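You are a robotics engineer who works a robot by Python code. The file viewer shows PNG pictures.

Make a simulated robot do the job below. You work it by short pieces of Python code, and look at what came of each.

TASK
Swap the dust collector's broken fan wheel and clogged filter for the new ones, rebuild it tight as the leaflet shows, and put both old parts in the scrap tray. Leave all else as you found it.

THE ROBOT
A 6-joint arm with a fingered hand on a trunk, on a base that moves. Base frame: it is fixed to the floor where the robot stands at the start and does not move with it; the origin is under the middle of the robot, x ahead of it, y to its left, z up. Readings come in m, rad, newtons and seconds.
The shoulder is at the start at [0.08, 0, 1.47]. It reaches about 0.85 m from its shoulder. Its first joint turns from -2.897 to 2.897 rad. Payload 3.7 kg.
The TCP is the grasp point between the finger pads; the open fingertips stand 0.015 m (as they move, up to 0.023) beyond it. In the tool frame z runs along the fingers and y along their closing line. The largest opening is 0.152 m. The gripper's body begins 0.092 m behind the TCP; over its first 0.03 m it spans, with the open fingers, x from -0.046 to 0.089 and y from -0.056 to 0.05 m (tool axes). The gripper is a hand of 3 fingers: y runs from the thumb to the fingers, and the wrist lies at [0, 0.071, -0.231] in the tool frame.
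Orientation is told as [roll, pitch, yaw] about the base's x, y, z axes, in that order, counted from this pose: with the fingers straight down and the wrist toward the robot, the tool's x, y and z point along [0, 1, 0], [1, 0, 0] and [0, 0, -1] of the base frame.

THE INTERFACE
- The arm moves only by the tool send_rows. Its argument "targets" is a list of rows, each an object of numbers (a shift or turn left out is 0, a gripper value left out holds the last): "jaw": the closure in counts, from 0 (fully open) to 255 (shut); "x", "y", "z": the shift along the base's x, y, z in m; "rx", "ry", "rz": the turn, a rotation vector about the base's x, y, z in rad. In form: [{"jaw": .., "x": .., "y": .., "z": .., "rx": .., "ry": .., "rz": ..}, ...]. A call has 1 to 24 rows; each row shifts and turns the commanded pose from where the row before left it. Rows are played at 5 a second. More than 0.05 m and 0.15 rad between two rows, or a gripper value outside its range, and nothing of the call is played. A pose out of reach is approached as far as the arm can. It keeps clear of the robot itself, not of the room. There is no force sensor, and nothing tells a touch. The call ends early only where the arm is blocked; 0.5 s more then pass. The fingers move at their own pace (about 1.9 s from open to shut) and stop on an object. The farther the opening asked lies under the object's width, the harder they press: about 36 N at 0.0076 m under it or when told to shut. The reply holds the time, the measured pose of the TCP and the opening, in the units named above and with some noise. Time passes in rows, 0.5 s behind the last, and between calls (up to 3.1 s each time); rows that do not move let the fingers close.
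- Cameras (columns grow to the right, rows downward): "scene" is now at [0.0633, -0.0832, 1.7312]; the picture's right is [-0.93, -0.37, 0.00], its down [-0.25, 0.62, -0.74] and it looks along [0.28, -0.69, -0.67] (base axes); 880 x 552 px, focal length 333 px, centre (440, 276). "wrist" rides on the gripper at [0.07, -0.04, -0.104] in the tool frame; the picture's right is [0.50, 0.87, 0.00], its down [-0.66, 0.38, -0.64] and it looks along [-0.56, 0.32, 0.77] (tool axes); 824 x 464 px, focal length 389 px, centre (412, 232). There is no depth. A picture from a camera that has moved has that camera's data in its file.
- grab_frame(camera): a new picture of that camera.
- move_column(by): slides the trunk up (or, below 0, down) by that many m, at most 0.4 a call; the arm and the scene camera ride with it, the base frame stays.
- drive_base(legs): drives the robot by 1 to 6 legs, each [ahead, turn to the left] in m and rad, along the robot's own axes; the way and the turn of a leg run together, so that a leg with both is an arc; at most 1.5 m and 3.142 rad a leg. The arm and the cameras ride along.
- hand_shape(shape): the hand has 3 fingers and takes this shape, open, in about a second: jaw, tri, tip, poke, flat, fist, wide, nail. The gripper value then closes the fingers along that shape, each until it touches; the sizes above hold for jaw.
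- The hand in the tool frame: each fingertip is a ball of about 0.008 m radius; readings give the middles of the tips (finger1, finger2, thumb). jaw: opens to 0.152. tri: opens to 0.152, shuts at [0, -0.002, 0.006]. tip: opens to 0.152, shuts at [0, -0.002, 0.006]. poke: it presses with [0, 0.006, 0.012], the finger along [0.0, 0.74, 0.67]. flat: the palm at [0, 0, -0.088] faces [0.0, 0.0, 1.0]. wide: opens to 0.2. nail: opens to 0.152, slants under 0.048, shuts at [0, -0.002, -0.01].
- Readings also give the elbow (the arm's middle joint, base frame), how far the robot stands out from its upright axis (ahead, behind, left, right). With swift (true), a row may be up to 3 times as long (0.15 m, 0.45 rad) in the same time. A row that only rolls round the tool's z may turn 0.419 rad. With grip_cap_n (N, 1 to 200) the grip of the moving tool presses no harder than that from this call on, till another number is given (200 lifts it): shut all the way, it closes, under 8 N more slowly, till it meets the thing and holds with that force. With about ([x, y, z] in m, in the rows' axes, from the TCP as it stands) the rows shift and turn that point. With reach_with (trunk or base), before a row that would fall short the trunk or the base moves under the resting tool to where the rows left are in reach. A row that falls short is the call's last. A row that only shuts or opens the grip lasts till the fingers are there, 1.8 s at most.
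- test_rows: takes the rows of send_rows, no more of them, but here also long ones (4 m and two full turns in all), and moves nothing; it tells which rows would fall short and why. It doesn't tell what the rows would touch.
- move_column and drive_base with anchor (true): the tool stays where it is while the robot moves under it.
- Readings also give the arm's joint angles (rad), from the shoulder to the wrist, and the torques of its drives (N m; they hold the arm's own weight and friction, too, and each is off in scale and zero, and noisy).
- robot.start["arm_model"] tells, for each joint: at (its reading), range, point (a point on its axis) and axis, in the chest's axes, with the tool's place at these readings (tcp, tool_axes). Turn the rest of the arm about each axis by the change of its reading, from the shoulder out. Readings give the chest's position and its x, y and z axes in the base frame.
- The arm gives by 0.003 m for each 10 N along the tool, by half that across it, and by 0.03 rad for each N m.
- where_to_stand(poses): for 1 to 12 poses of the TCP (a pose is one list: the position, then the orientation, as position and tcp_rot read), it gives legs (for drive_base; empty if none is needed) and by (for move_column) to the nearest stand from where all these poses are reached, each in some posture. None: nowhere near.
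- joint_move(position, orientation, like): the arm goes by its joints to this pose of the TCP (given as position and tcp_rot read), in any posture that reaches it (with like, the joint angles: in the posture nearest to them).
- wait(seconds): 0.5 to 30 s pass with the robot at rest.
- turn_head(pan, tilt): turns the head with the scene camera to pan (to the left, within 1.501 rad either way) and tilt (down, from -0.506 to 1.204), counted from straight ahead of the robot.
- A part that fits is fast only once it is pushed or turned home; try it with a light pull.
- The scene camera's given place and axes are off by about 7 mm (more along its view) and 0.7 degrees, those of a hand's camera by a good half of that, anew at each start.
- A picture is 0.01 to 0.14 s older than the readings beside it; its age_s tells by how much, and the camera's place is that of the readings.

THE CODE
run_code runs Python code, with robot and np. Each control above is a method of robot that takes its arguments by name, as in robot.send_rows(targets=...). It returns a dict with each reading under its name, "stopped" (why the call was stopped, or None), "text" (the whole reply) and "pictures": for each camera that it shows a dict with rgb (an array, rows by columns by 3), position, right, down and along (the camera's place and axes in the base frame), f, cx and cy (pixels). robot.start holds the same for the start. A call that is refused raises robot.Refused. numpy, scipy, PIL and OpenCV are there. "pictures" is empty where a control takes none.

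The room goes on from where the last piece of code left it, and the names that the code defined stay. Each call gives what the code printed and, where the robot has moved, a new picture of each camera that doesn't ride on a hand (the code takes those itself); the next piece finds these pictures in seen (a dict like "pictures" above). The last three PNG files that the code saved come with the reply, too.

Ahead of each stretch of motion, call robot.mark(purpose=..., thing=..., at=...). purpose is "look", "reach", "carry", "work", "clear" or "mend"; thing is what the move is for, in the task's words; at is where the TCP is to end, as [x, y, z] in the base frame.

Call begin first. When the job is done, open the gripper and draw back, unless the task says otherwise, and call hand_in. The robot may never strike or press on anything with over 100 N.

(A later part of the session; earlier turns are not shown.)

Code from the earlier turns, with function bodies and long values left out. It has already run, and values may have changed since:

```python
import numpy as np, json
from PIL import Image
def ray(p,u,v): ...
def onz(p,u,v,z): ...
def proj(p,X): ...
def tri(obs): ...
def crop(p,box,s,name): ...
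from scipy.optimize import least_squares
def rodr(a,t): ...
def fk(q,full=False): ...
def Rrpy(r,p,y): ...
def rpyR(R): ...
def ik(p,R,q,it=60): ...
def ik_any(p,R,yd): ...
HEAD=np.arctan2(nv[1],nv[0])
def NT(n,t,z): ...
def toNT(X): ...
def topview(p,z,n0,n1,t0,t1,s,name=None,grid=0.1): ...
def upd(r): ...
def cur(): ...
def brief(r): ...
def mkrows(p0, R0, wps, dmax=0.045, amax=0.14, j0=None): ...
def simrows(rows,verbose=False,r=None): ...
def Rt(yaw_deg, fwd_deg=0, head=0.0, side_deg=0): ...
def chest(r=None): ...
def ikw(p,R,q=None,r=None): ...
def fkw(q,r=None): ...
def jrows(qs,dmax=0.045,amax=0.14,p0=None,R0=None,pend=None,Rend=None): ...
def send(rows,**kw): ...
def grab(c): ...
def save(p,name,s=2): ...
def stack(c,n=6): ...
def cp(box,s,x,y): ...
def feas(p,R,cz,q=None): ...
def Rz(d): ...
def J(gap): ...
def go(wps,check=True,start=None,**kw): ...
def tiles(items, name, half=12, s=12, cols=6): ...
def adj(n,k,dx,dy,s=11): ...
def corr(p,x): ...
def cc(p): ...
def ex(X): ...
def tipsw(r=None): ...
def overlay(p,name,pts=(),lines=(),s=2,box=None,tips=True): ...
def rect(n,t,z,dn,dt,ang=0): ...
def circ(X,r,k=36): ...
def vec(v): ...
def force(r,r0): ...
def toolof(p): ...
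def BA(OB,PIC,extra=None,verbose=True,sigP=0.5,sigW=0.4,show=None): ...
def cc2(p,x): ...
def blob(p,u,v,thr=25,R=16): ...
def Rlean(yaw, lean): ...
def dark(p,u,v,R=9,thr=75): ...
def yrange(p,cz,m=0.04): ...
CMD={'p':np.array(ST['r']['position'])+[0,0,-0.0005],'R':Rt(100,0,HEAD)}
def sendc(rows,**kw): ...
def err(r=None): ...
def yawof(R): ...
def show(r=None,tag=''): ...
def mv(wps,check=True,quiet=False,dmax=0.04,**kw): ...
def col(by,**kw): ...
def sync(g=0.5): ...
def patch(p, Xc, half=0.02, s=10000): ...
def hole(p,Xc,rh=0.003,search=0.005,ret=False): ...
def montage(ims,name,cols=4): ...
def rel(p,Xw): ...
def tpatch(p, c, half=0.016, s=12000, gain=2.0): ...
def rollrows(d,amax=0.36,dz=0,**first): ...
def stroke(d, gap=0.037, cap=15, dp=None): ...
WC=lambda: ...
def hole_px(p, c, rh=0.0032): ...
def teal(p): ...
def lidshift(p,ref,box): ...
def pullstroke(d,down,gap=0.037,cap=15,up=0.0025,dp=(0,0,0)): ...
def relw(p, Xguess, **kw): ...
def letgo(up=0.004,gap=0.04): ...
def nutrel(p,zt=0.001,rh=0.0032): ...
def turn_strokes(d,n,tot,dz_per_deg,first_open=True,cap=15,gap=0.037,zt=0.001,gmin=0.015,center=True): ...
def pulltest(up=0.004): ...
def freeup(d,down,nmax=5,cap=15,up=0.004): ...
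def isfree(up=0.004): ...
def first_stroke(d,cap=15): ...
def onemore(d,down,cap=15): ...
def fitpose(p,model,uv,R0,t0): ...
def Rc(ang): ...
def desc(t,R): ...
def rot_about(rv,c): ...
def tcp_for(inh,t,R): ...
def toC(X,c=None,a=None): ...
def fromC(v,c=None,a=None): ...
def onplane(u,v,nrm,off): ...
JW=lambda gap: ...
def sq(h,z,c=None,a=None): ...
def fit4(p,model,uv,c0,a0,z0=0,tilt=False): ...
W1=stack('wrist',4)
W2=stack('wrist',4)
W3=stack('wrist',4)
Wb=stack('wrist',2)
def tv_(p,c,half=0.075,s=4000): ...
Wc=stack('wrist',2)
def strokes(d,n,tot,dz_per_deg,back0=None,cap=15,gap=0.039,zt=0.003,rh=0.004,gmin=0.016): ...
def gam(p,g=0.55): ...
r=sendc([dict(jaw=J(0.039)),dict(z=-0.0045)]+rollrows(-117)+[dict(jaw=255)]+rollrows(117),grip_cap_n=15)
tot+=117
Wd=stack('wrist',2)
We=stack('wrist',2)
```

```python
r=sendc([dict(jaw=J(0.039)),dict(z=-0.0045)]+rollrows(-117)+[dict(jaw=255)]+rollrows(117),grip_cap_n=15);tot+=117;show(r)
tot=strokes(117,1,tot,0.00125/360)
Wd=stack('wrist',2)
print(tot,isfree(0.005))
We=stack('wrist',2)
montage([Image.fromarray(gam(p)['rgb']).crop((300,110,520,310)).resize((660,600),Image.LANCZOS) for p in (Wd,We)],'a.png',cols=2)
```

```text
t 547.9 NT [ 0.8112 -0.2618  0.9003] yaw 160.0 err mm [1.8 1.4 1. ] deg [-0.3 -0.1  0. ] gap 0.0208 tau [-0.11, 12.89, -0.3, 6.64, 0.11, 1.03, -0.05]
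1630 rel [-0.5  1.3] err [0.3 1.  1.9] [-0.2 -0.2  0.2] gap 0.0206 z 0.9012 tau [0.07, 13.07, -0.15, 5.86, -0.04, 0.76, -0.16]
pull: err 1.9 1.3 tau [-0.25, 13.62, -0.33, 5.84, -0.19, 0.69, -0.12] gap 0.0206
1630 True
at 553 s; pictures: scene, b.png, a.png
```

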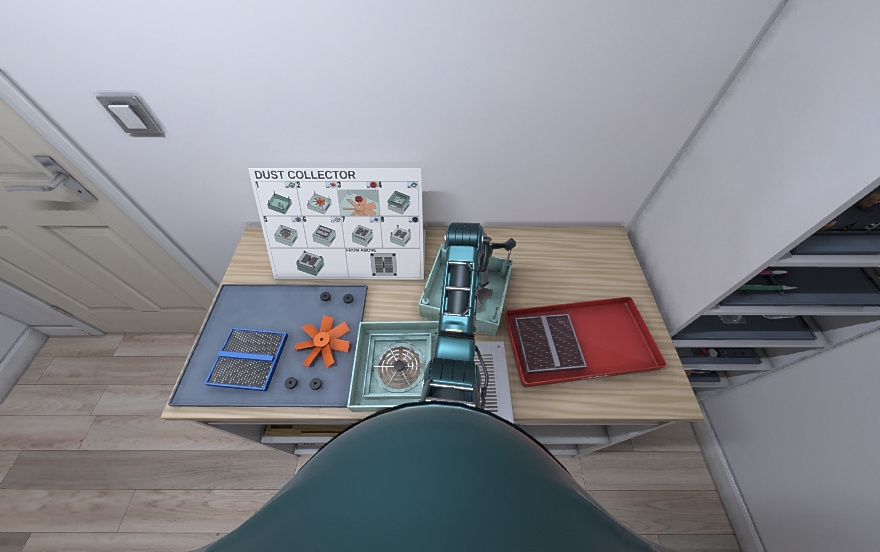

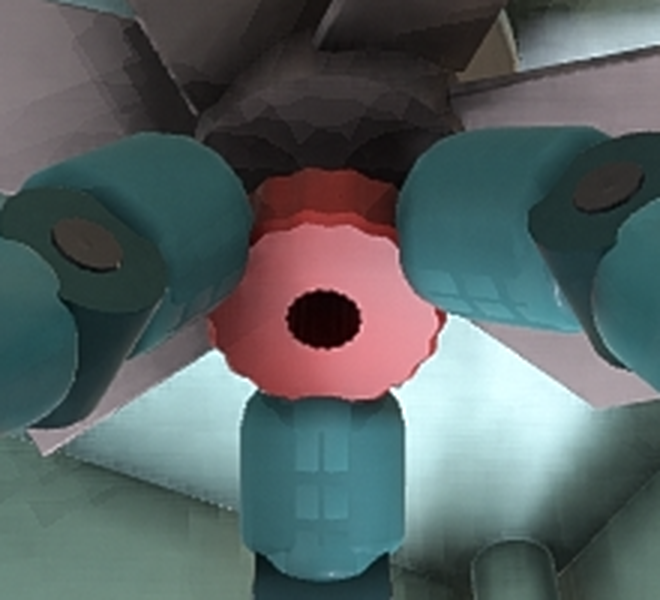

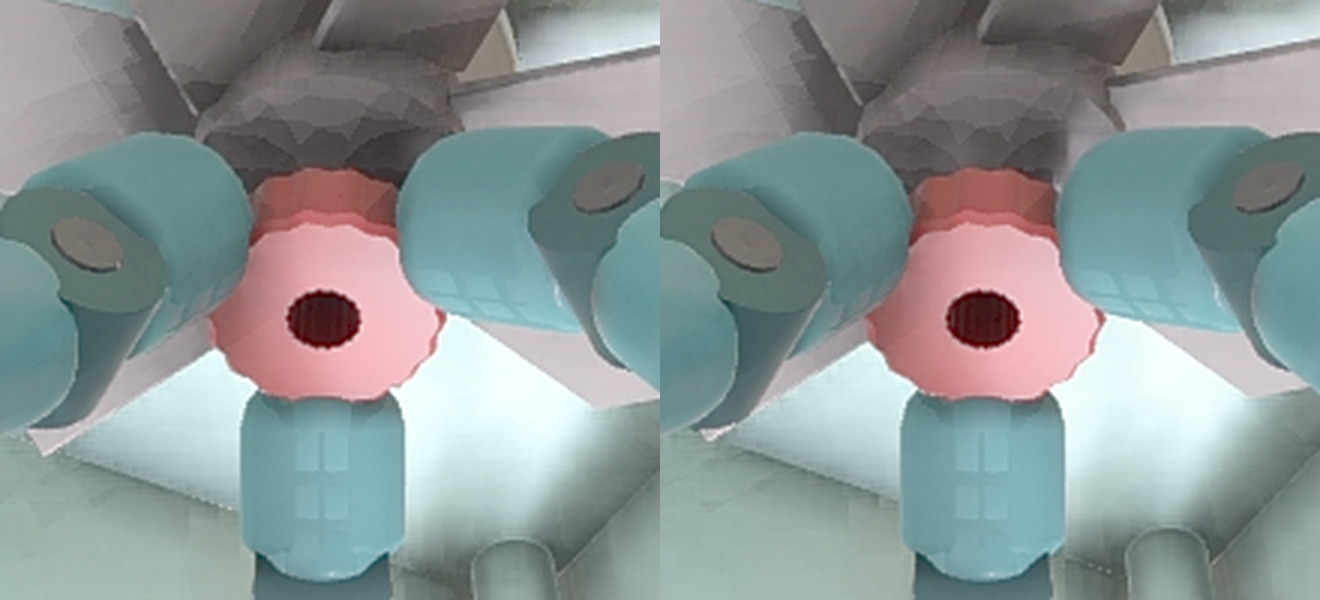

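```python
HUB=dict(p=CMD['p'].copy(),W=We)
HP=NT(0.765,-0.045,0.8525)
robot.mark(purpose='carry',thing='red hub nut',at=[float(x) for x in HP])
print(yrange(HP+[0,0,0.135],1.3616),yrange(NT(0.80,-0.18,0.985),1.3616))
r=mv([dict(p=CMD['p']+[0,0,0.012],d=0.006),dict(p=NT(0.8095,-0.255,0.965),R=Rt(157,0,HEAD),d=0.03),dict(p=NT(0.808,-0.21,0.985)),dict(p=NT(0.79,-0.11,0.985),R=Rt(160,0,HEAD)),dict(p=NT(0.768,-0.052,0.94)),dict(p=HP+[0,0,0.025]),dict(p=HP+[0,0,0.008],d=0.01)])
rA=r
W=stack('wrist',3);save(W,'a.png',2)
S=stack('scene',6);crop(S,(400,220,530,350),8,'b.png');S_wheel=S
```

```text
(120, 186, 66) (99, 168, 69)
 t 556.9 NT [ 0.7653 -0.043   0.8612] yaw 159.8 err mm [0.3 2.  0.7] deg [ 0.2 -0.  -0.2] gap 0.0211 tau [0.24, 11.8, -0.56, 6.36, -0.37, 0.73, -0.17]
at 557 s; pictures: scene, a.png, b.png
```

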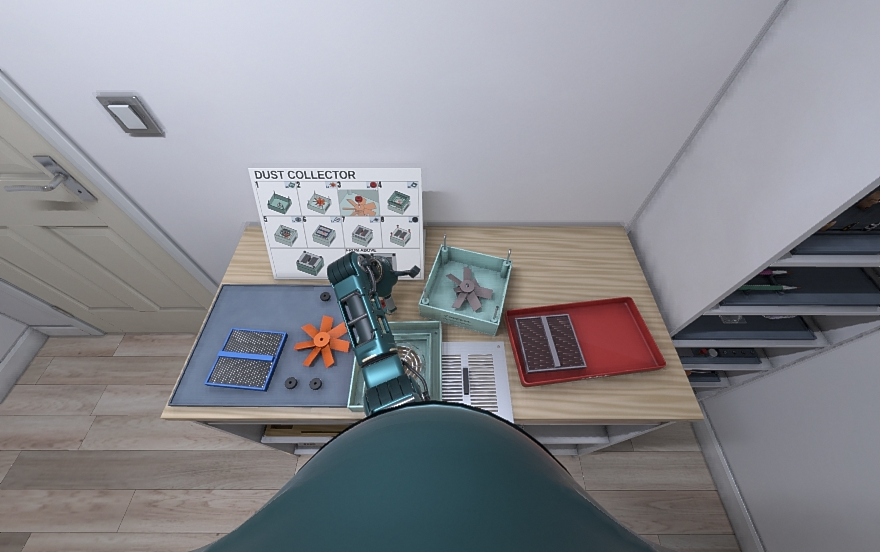

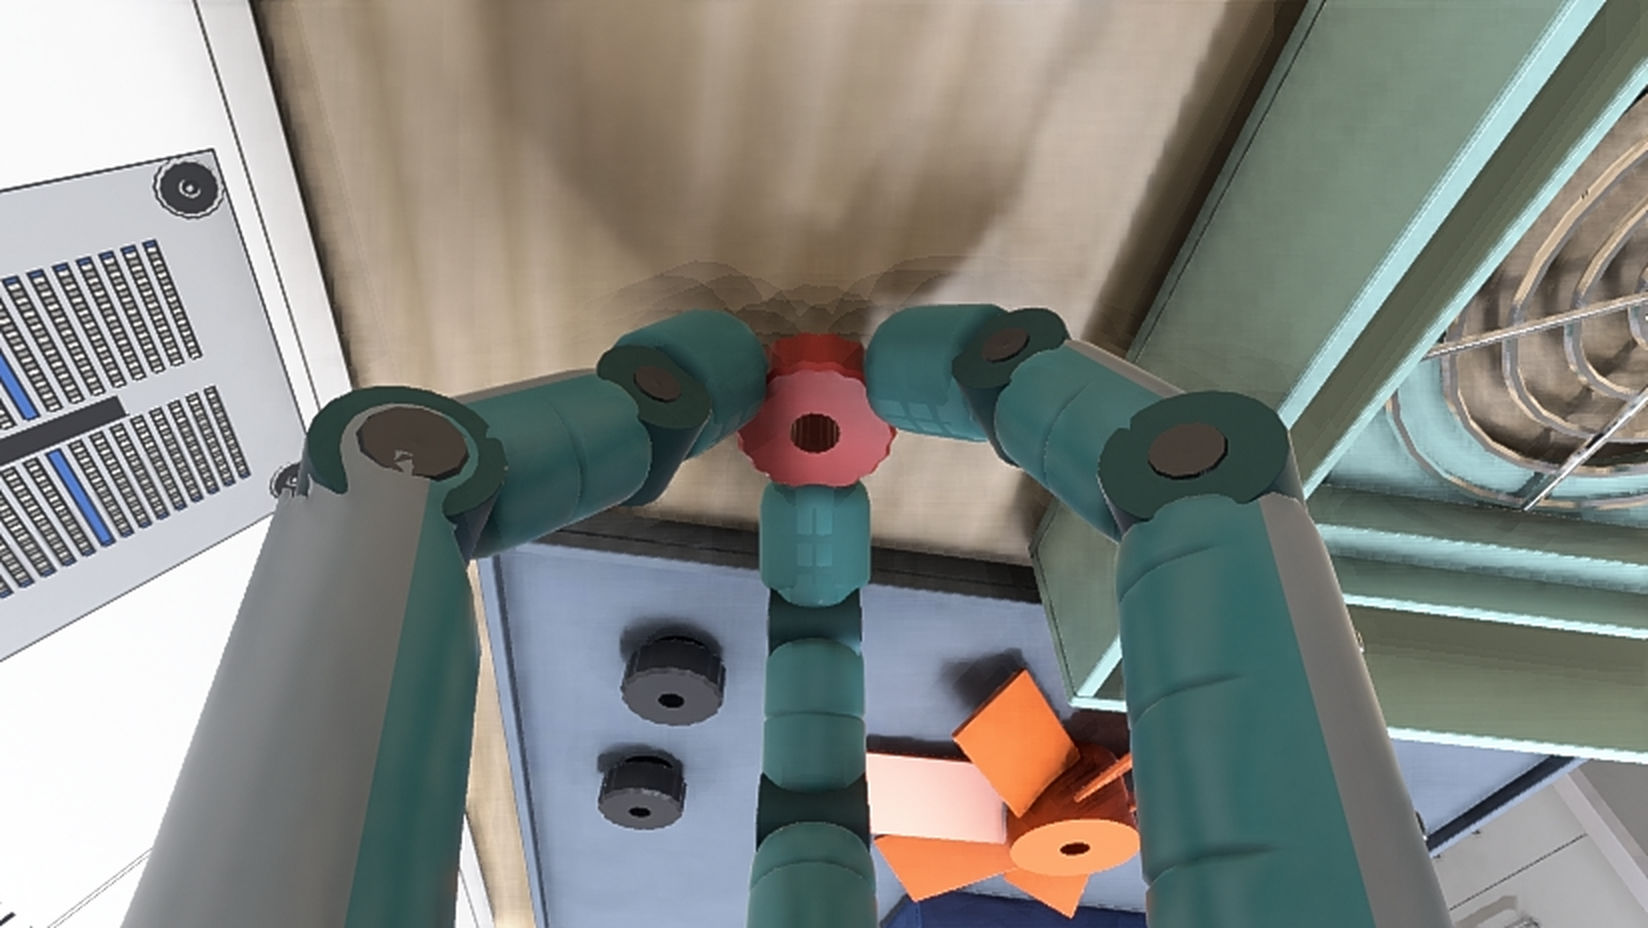

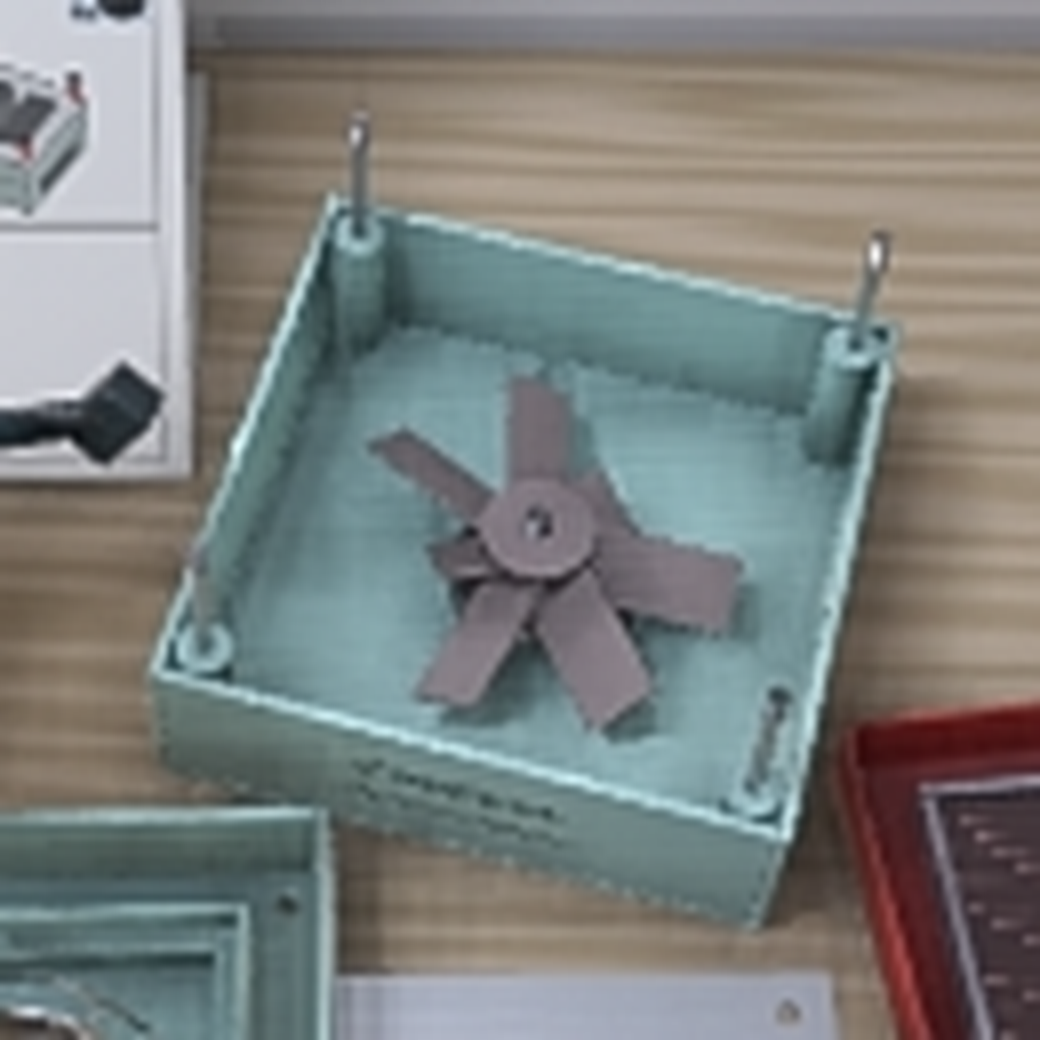

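```python
r=mv([dict(p=CMD['p']+[0,0,-0.0095],d=0.004)]);print(force(r,rA).round(1))
for i in range(3):
    if force(r,rA)[2]<-1.6 or err()[0][2]>2.3: break
    r=mv([dict(p=CMD['p']+[0,0,-0.002])]);print(force(r,rA).round(1))
W=stack('wrist',3);save(W,'a.png',2);print(toolof(W)[0])
```

```text
t 558.0 NT [ 0.7664 -0.0435  0.8508] yaw 159.8 err mm [ 1.4  1.5 -0.2] deg [ 0.2 -0.  -0.2] gap 0.0209 tau [0.09, 12.5, -0.37, 6.01, -0.38, 0.58, -0.16]
[-0.4 -0.   0.1]
 t 558.7 NT [ 0.766  -0.0435  0.8501] yaw 159.8 err mm [1.  1.5 1.1] deg [ 0.2 -0.  -0.2] gap 0.0209 tau [-0.1, 11.8, -0.42, 6.3, -0.36, 0.63, -0.2]
[-0.6 -0.   0.5]
 t 559.4 NT [ 0.7665 -0.0444  0.8496] yaw 159.8 err mm [1.5 0.6 2.6] deg [ 0.2 -0.  -0.2] gap 0.0209 tau [-0.12, 11.85, -0.27, 6.12, -0.36, 0.64, -0.19]
[-0.4 -0.   0. ]
[ 0.7124 -0.2818  0.8476]
at 559 s; pictures: scene, a.png
```

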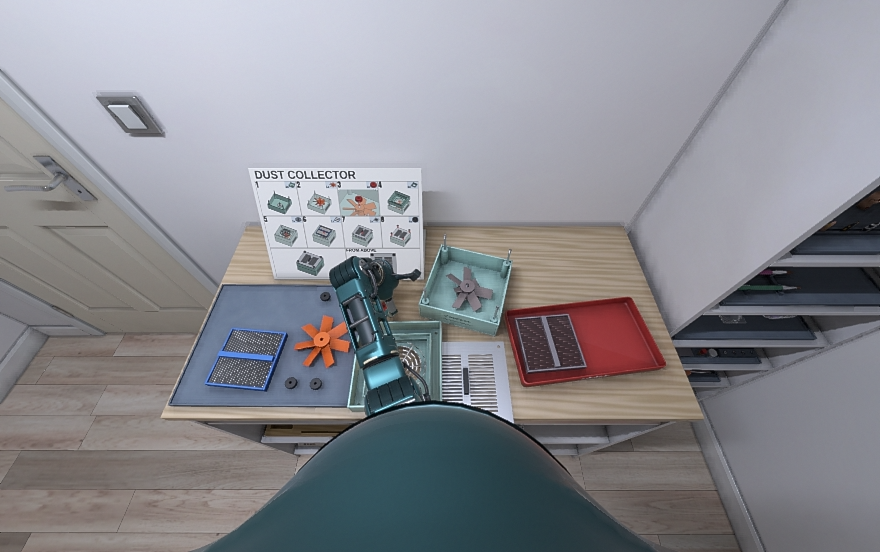

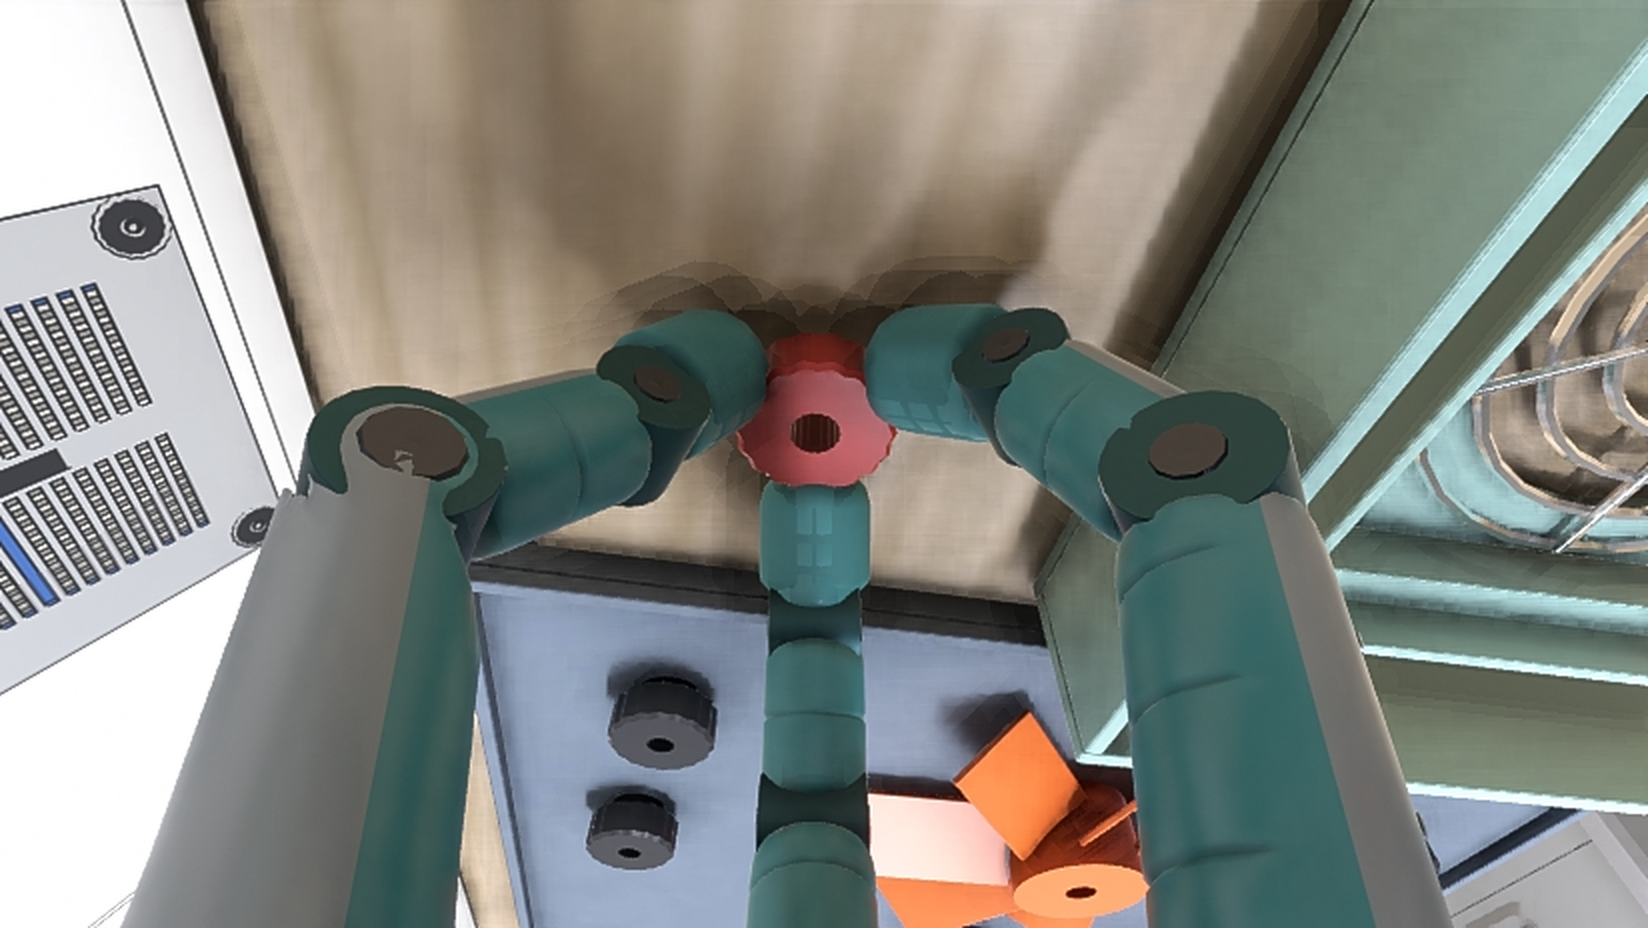

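```python
for i in range(3):
    r=mv([dict(p=CMD['p']+[0,0,-0.002])]);F=force(r,rA);print(F.round(1))
    if F[2]<-1.5: break
W=stack('wrist',3);save(W,'a.png',2);print(toolof(W)[0],CMD['p'])
```

```text
t 560.1 NT [ 0.7661 -0.0456  0.8483] yaw 159.8 err mm [ 1.1 -0.6  3.3] deg [ 0.2 -0.1 -0.2] gap 0.0213 tau [0.05, 10.89, -0.18, 5.38, -0.23, 0.45, -0.18]
[-0.7 -0.  -2.2]
[ 0.7132 -0.2809  0.8468] [ 0.7129 -0.2811  0.845 ]
at 560 s; pictures: scene, a.png
```

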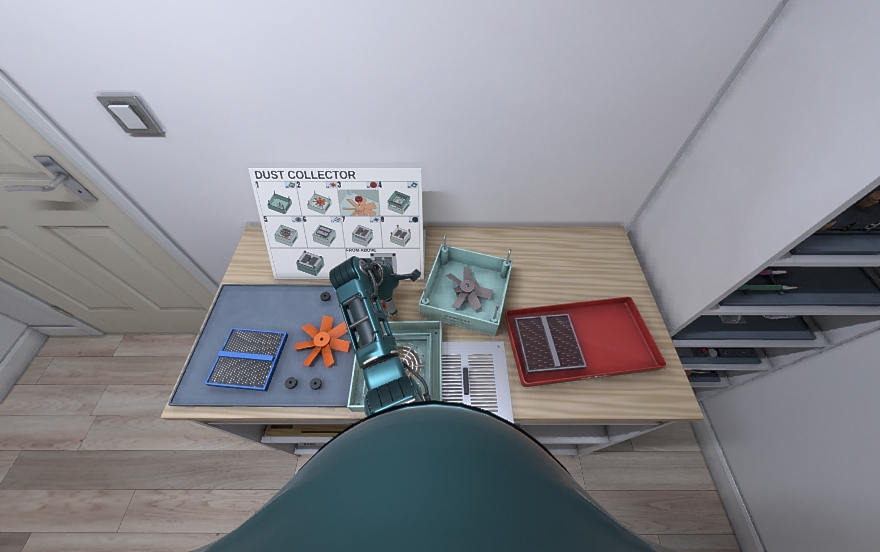

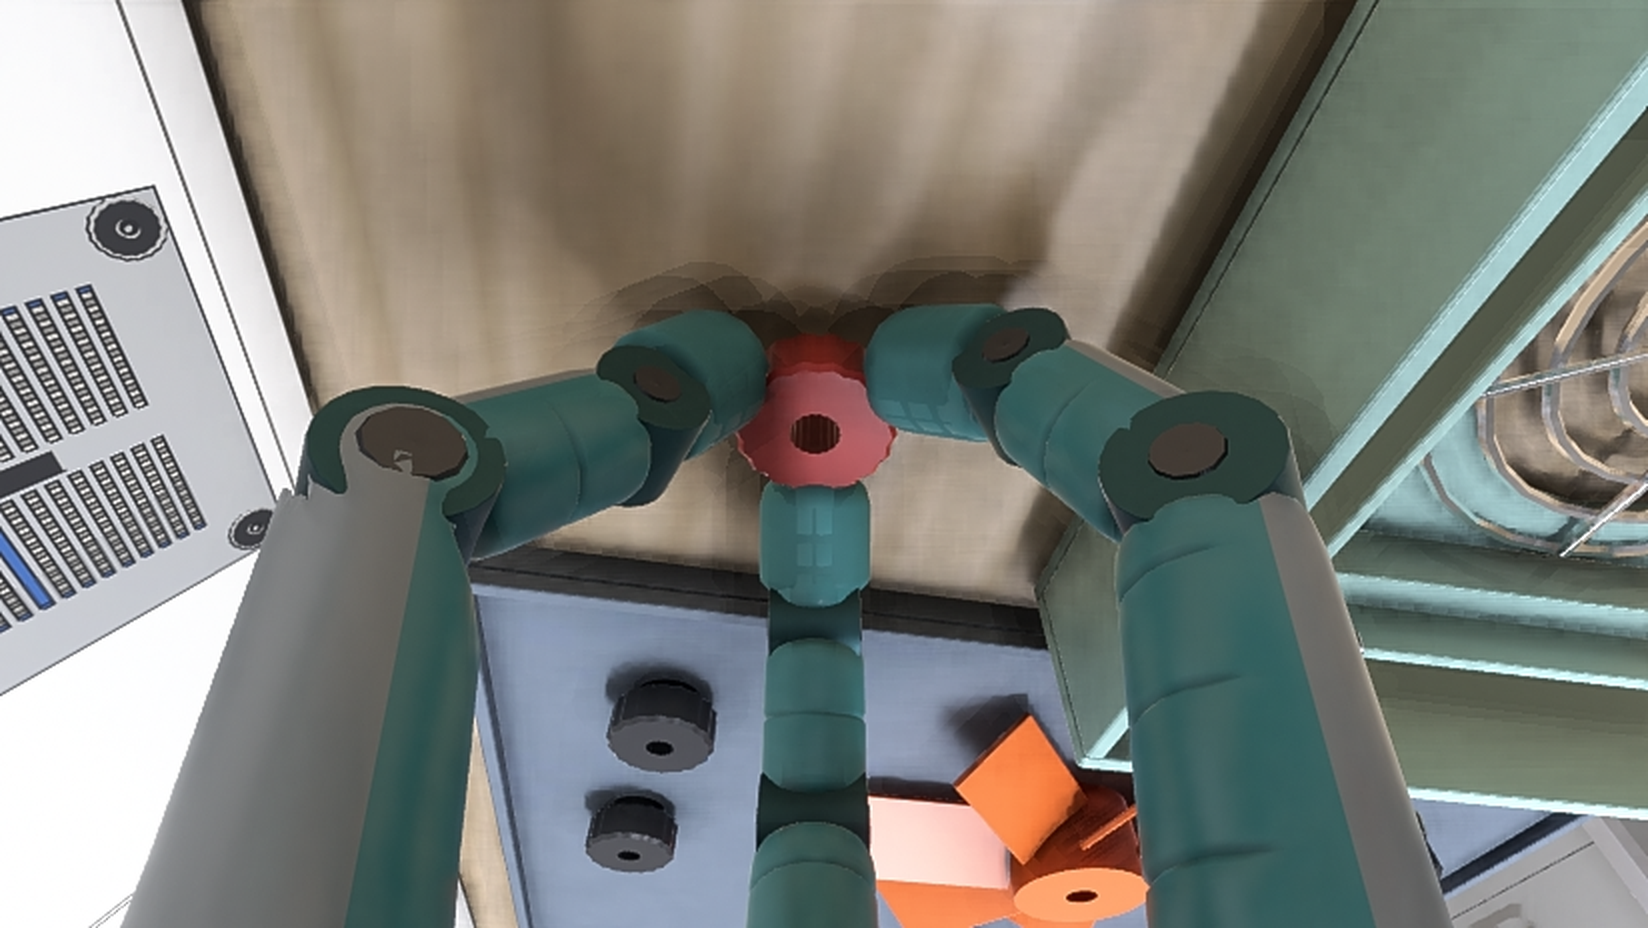

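```python
HPK=dict(p=CMD['p']+[0,0,0.003],R=CMD['R'].copy())
Wside=W
robot.mark(purpose='clear',thing='red hub nut',at=[float(x) for x in CMD['p']+[0,0,0.04]])
r=letgo(0.003,0.05);show(r)
W=stack('wrist',3);HPK['W']=W
dd,h=nutrel(W,0.003,0.004);print(toNT(h),toNT(dd))
crop(gam(Wside,0.8),(420,330,600,464),8,'a.png')
crop(gam(W3,0.8),(220,0,560,300),4,'b.png')
crop(gam(Wb,0.8),(210,0,570,300),4,'c.png')
```

```text
t 561.6 NT [ 0.7655 -0.0437  0.849 ] yaw 159.8 err mm [0.5 1.3 1. ] deg [ 0.2 -0.  -0.2] gap 0.0481 tau [-0.07, 12.17, -0.18, 6.0, -0.35, 0.62, -0.19]
[ 0.7655 -0.0437  0.8452] [-0.0003  0.0007 -0.003 ]
at 562 s; pictures: scene, a.png, b.png, c.png
```

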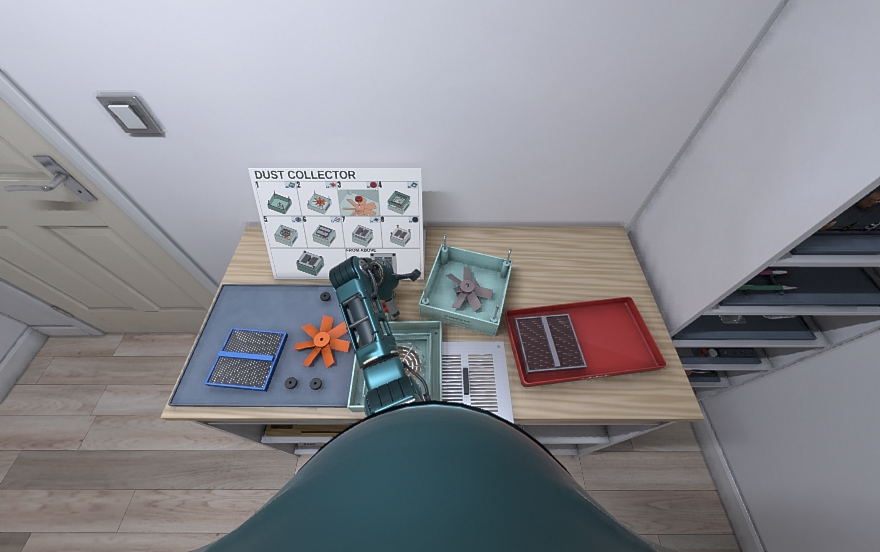

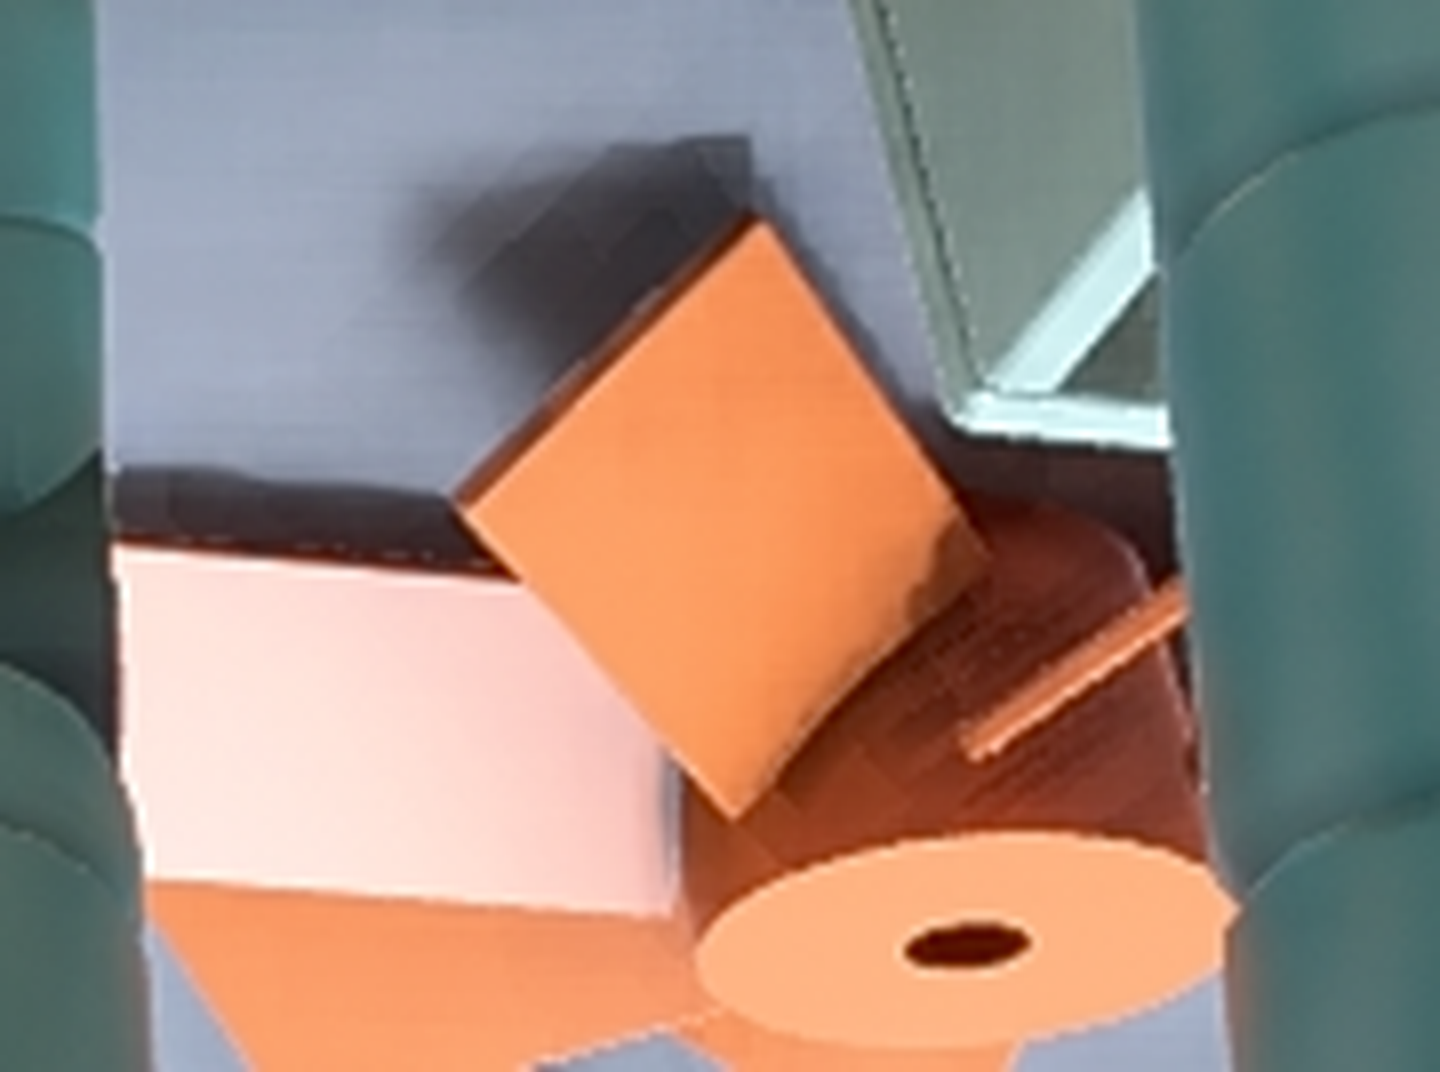

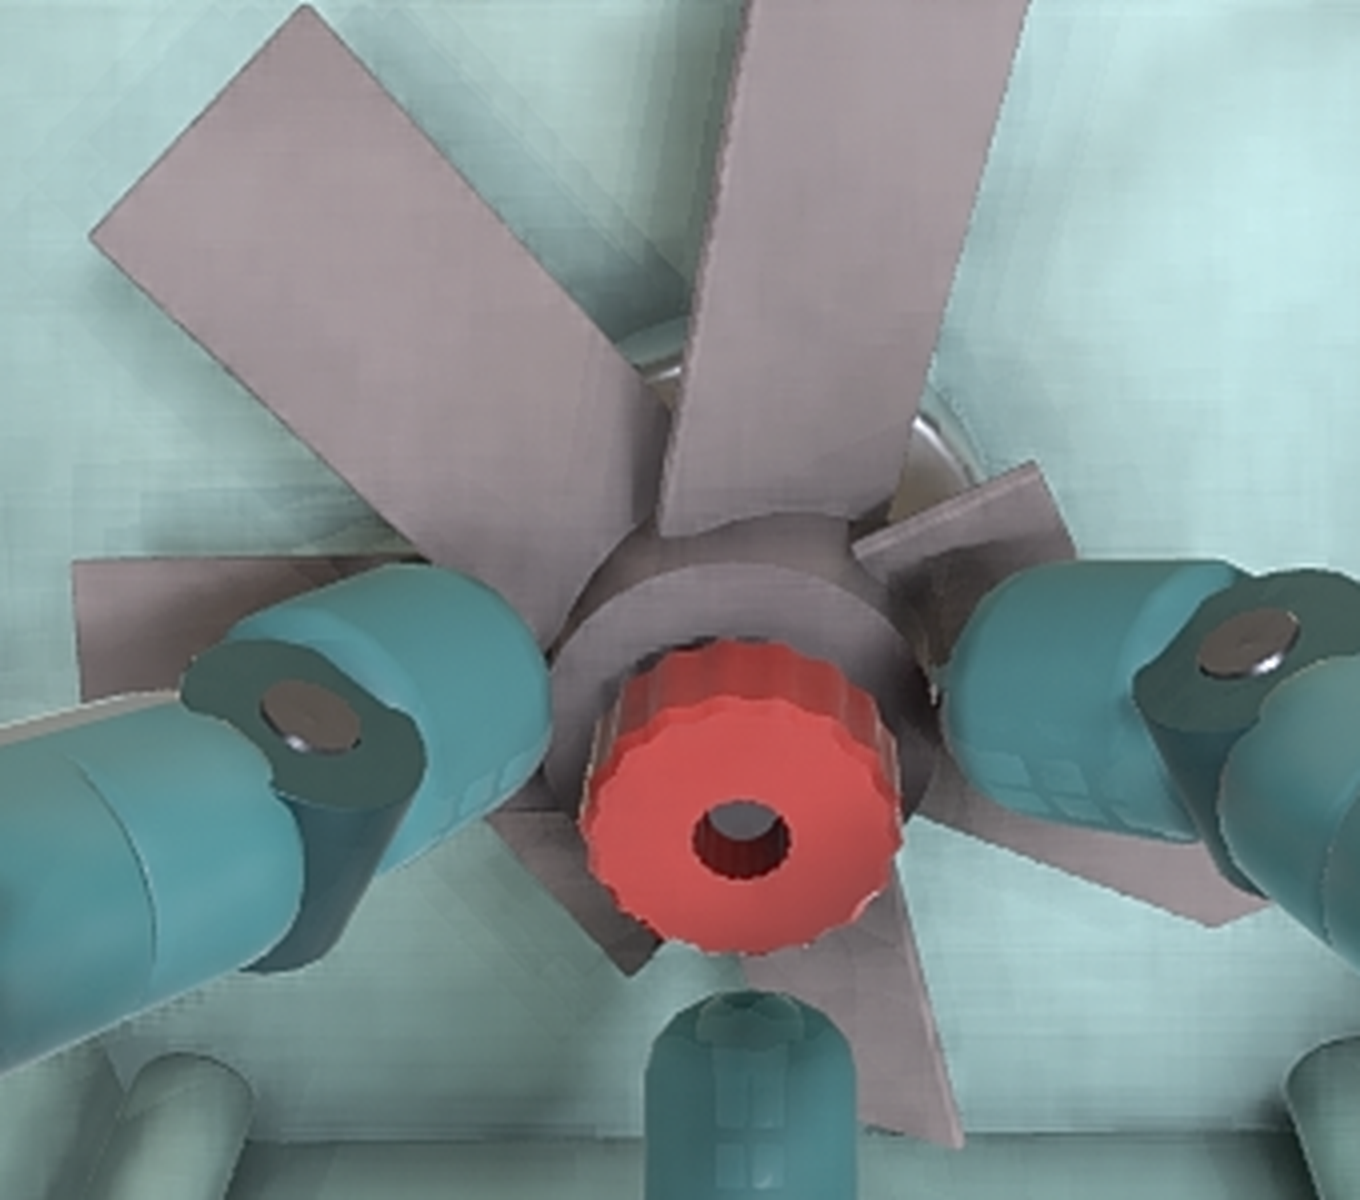

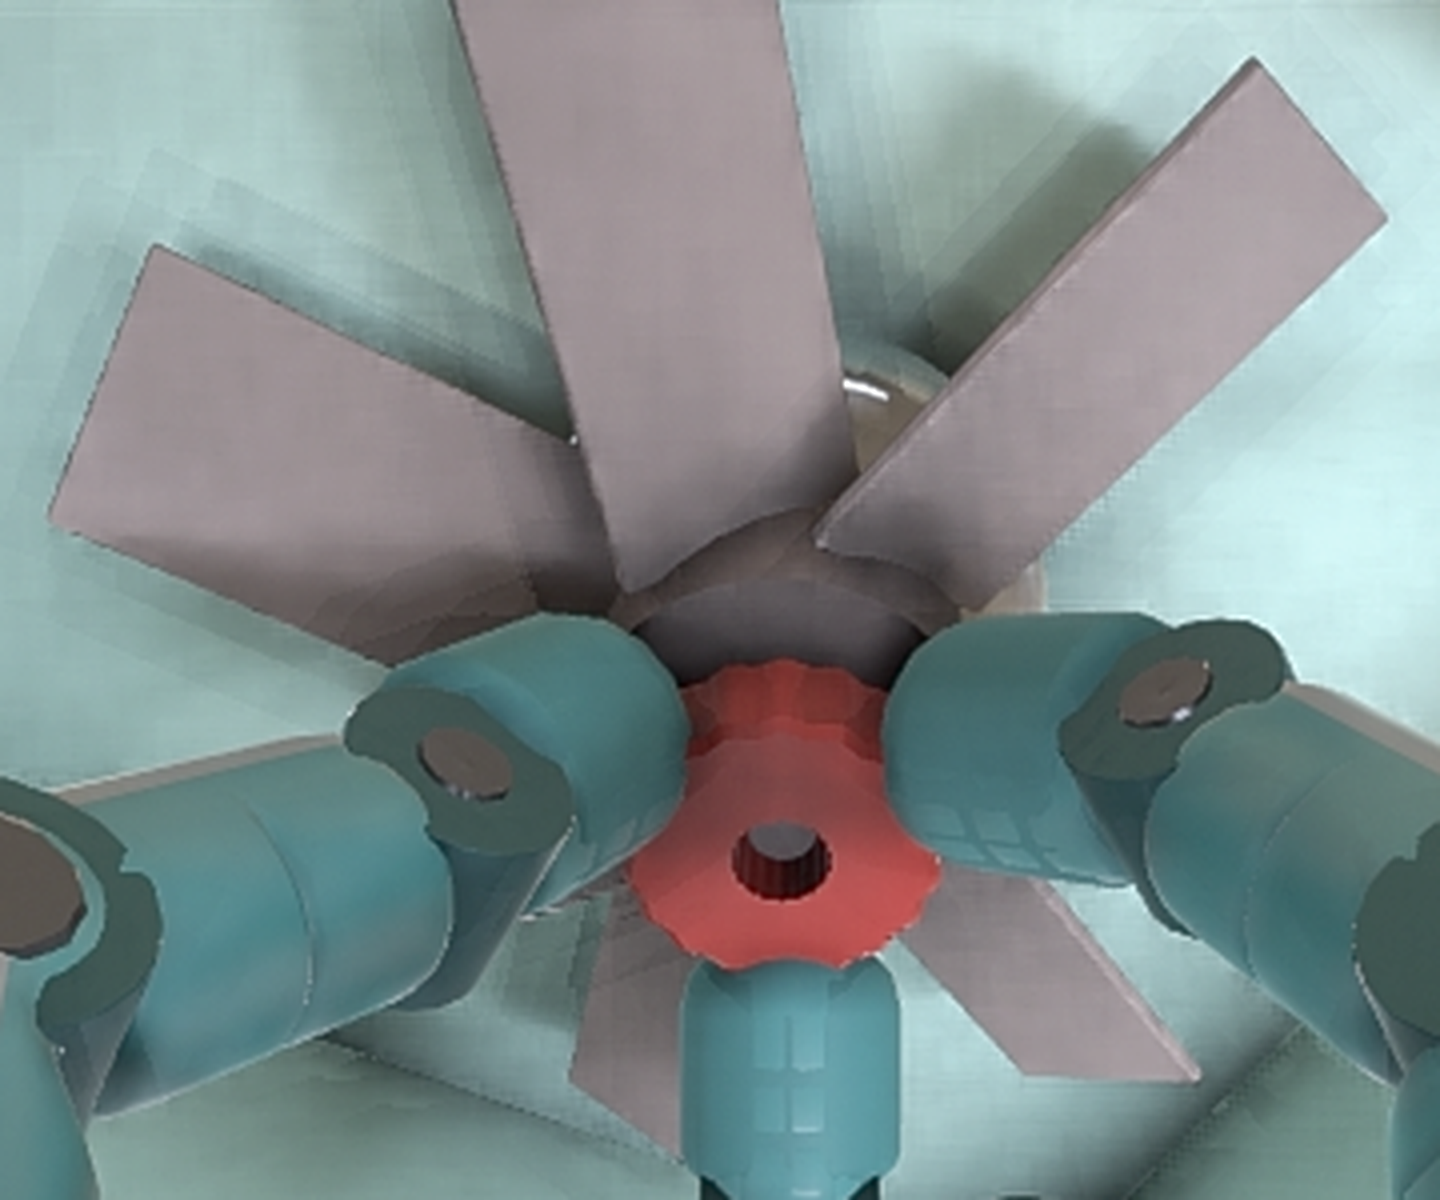

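```python
obs=[(Wb,0,1,444,260),(Wb,0,-1,498,122),(Wb,2,1,1049,33),(Wb,2,-1,1113,108),(Wb,4,1,1015,540),(Wb,4,-1,932,538),(Wb,5,-1,705,538),
(W2,0,1,507,192),(W2,0,-1,541,79),(W2,2,-1,1031,16),(W2,4,-1,931,421),(W2,5,1,806,476),(W2,5,-1,735,437),
(W3,1,1,485,118),(W3,1,-1,593,2),(W3,0,-1,476,281),(W3,5,1,918,573),(W3,4,-1,1047,463),
(W1,0,1,613,68),(W1,5,1,811,295),(W1,5,-1,760,273),(W1,4,1,949,236),(W1,4,-1,902,256)]
hubpts=[(220+u/4,v/4) for u,v in ((745,563),(640,587),(575,645),(850,592),(905,650),(935,760),(550,790))]
pics=[W1,W2,W3,Wb];holes=[(812.5,136),(805,301.5),(811,419.5),(811,430)]
def bl(c,phi,k,s,R,hw,zc,hz):
    a=np.radians(phi-k*360/7);return NT(c[0]+R*np.cos(a)-s*hw*np.sin(a),c[1]+R*np.sin(a)+s*hw*np.cos(a),zc+s*hz)
def res(x):
    c=x[:2];o=[];off=x[10:].reshape(4,3)
    for p,k,s,u,v in obs:
        i=[id(q) for q in pics].index(id(p));o+=list(proj(cc(p),bl(c,x[2],k,s,*x[3:7])+off[i])-[u/2,v/2])
    for u,v in hubpts:
        X=toNT(onz(cc(W3),u,v,x[7]+off[2][2])-off[2]);o.append((np.hypot(*(X[:2]-c))-x[8])*2500)
    for i,(u,v) in enumerate(holes): o+=list(proj(cc(pics[i]),NT(c[0],c[1],x[9])+off[i])-[u/2,v/2])
    return np.r_[o,off.ravel()*600]
s=least_squares(res,np.r_[0.8095,-0.263,-100,0.068,0.01,0.865,0.007,0.877,0.019,0.892,np.zeros(12)],x_scale=[.001,.001,1]+[.001]*19)
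print(s.x[:10].round(4),s.x[10:].round(4),s.fun.round(1));WM=s.x[:10].copy()
```

```text
[   0.811    -0.2639 -106.6361    0.0671    0.0109    0.8631    0.0067    0.8755    0.0189    0.8903] [ 0.0004  0.0004 -0.     -0.0002 -0.0001  0.0011 -0.0004 -0.0007 -0.0007  0.0002  0.0005 -0.0004] [ 0.2 -1.7  0.4 -1.   1.1  0.8  0.   1.6  1.   0.1 -0.5 -0.2 -1.1  0.7  0.4  0.6 -0.2  0.5 -0.2 -0.6  0.5 -0.8  0.2 -0.   0.7  0.4  0.   0.  -0.4  0.1  0.4
  0.2  1.6 -0.2  0.4 -0.7 -0.2  0.5  0.4  0.1  0.1 -0.5  0.7 -0.4  0.4 -0.2  0.7  0.  -1.1  0.8 -0.9 -0.1  0.7 -1.1  0.3 -1.  -0.3 -1.4  0.3 -1.7 -0.3  0.3
  0.2 -0.  -0.1 -0.1  0.7 -0.3 -0.4 -0.4  0.1  0.3 -0.2]
at 562 s; pictures: none, as the robot has not moved
```

```python
def bladepts(phi,ks=range(7),R=0.067):
    P=[]
    for k in ks:
        a=np.radians(phi-k*360/7)
        for rr in np.arange(0.016,R+1e-6,0.001):
            for s_ in np.linspace(-1,1,45):
                P.append([rr*np.cos(a)-s_*0.0109*np.sin(a),rr*np.sin(a)+s_*0.0109*np.cos(a),-0.0124+s_*0.0067])
    return np.array(P)
def ballh(P,xy,rb):
    d2=((P[:,:2]-xy)**2).sum(1);m=d2<rb*rb
    return (P[m,2]+np.sqrt(rb*rb-d2[m])).max() if m.any() else -0.03
def fingeraz(yaw):
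    R=Rt(yaw,0,HEAD);return [toNT(R@np.array(v))[:2] for v in ([0.866,0.5,0],[-0.866,0.5,0],[0,-1,0])]
P=bladepts(WM[2])
for yaw in range(96,136,2):
    hs=[ballh(P,a*0.027,0.0085) for a in fingeraz(yaw)];print(yaw,(np.array(hs)*1000).round(1))
print(yrange(NT(0.81,-0.263,0.885),1.3616),yrange(NT(0.81,-0.263,1.0),1.3616),yrange(NT(0.75,-0.42,1.0),1.3616),yrange(NT(0.68,-0.605,0.875),1.3616),yrange(NT(0.68,-0.605,0.95),1.3616))
```

```text
96 [-0.8 -0.1  2.8]
98 [-0.3 -1.   2.8]
100 [ 0.3 -2.3  2.7]
102 [ 0.9 -4.1  2.5]
104 [ 1.4 -3.5  2.3]
106 [ 2.  -2.9  2. ]
108 [ 2.3 -2.3  1.5]
110 [ 2.6 -1.7  1. ]
112 [ 2.7 -1.2  0.4]
114 [ 2.8 -0.6 -0.5]
116 [ 2.8 -0.  -1.5]
118 [ 2.7  0.5 -3. ]
120 [ 2.4  1.1 -3.8]
122 [ 2.2  1.7 -3.2]
124 [ 1.8  2.1 -2.7]
126 [ 1.3  2.4 -2.1]
128 [ 0.7  2.7 -1.5]
130 [ 0.   2.8 -0.9]
132 [-0.9  2.8 -0.3]
134 [-2.1  2.7  0.2]
(45, 162, 117) (87, 159, 72) (72, 141, 69) (54, 123, 69) (30, 120, 90)
at 562 s; pictures: none, as the robot has not moved
```

```python
HW=NT(0.810,-0.2635,0.8835)
robot.mark(purpose='reach',thing='broken fan wheel',at=[float(x) for x in HW])
r=mv([dict(p=CMD['p']+[0,0,0.025],d=0.025),dict(p=NT(0.768,-0.055,0.94),R=Rt(152,0,HEAD)),dict(p=NT(0.79,-0.11,0.985),R=Rt(140,0,HEAD)),dict(p=NT(0.808,-0.21,0.985),R=Rt(122,0,HEAD)),dict(p=NT(0.81,-0.26,0.955),R=Rt(110,0,HEAD)),dict(p=HW+[0,0,0.018],R=Rt(106,0,HEAD),d=0.025)])
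rA=r
W=stack('wrist',4);Wo1=W
hubc=NT(WM[0],WM[1],WM[7])
def wheellines(c,phi,R=0.067):
    L=[circ(c,0.019)]
    for k in range(7):
        a=np.radians(phi-k*360/7);L.append([c+NT(rr*np.cos(a)-s_*0.0109*np.sin(a),rr*np.sin(a)+s_*0.0109*np.cos(a),-0.0124+s_*0.0067) for rr,s_ in ((0.016,1),(R,1),(R,-1),(0.016,-1))])
    return L
overlay(gam(W,0.8),'a.png',lines=wheellines(hubc,WM[2]),s=4,box=(230,20,600,330))
print(r['fingertips'])
```

```text
t 564.7 NT [ 0.8092 -0.2627  0.9013] yaw 106.0 err mm [-0.8  0.8 -0.2] deg [-0.1  0.3 -0. ] gap 0.0484 tau [0.29, 14.45, -0.33, 5.74, -0.5, 0.51, -0.13]
[[0.0292, 0.0167, 0.0071], [-0.0287, 0.0174, 0.0057], [-0.0002, -0.0343, 0.007]]
at 565 s; pictures: scene, a.png
```

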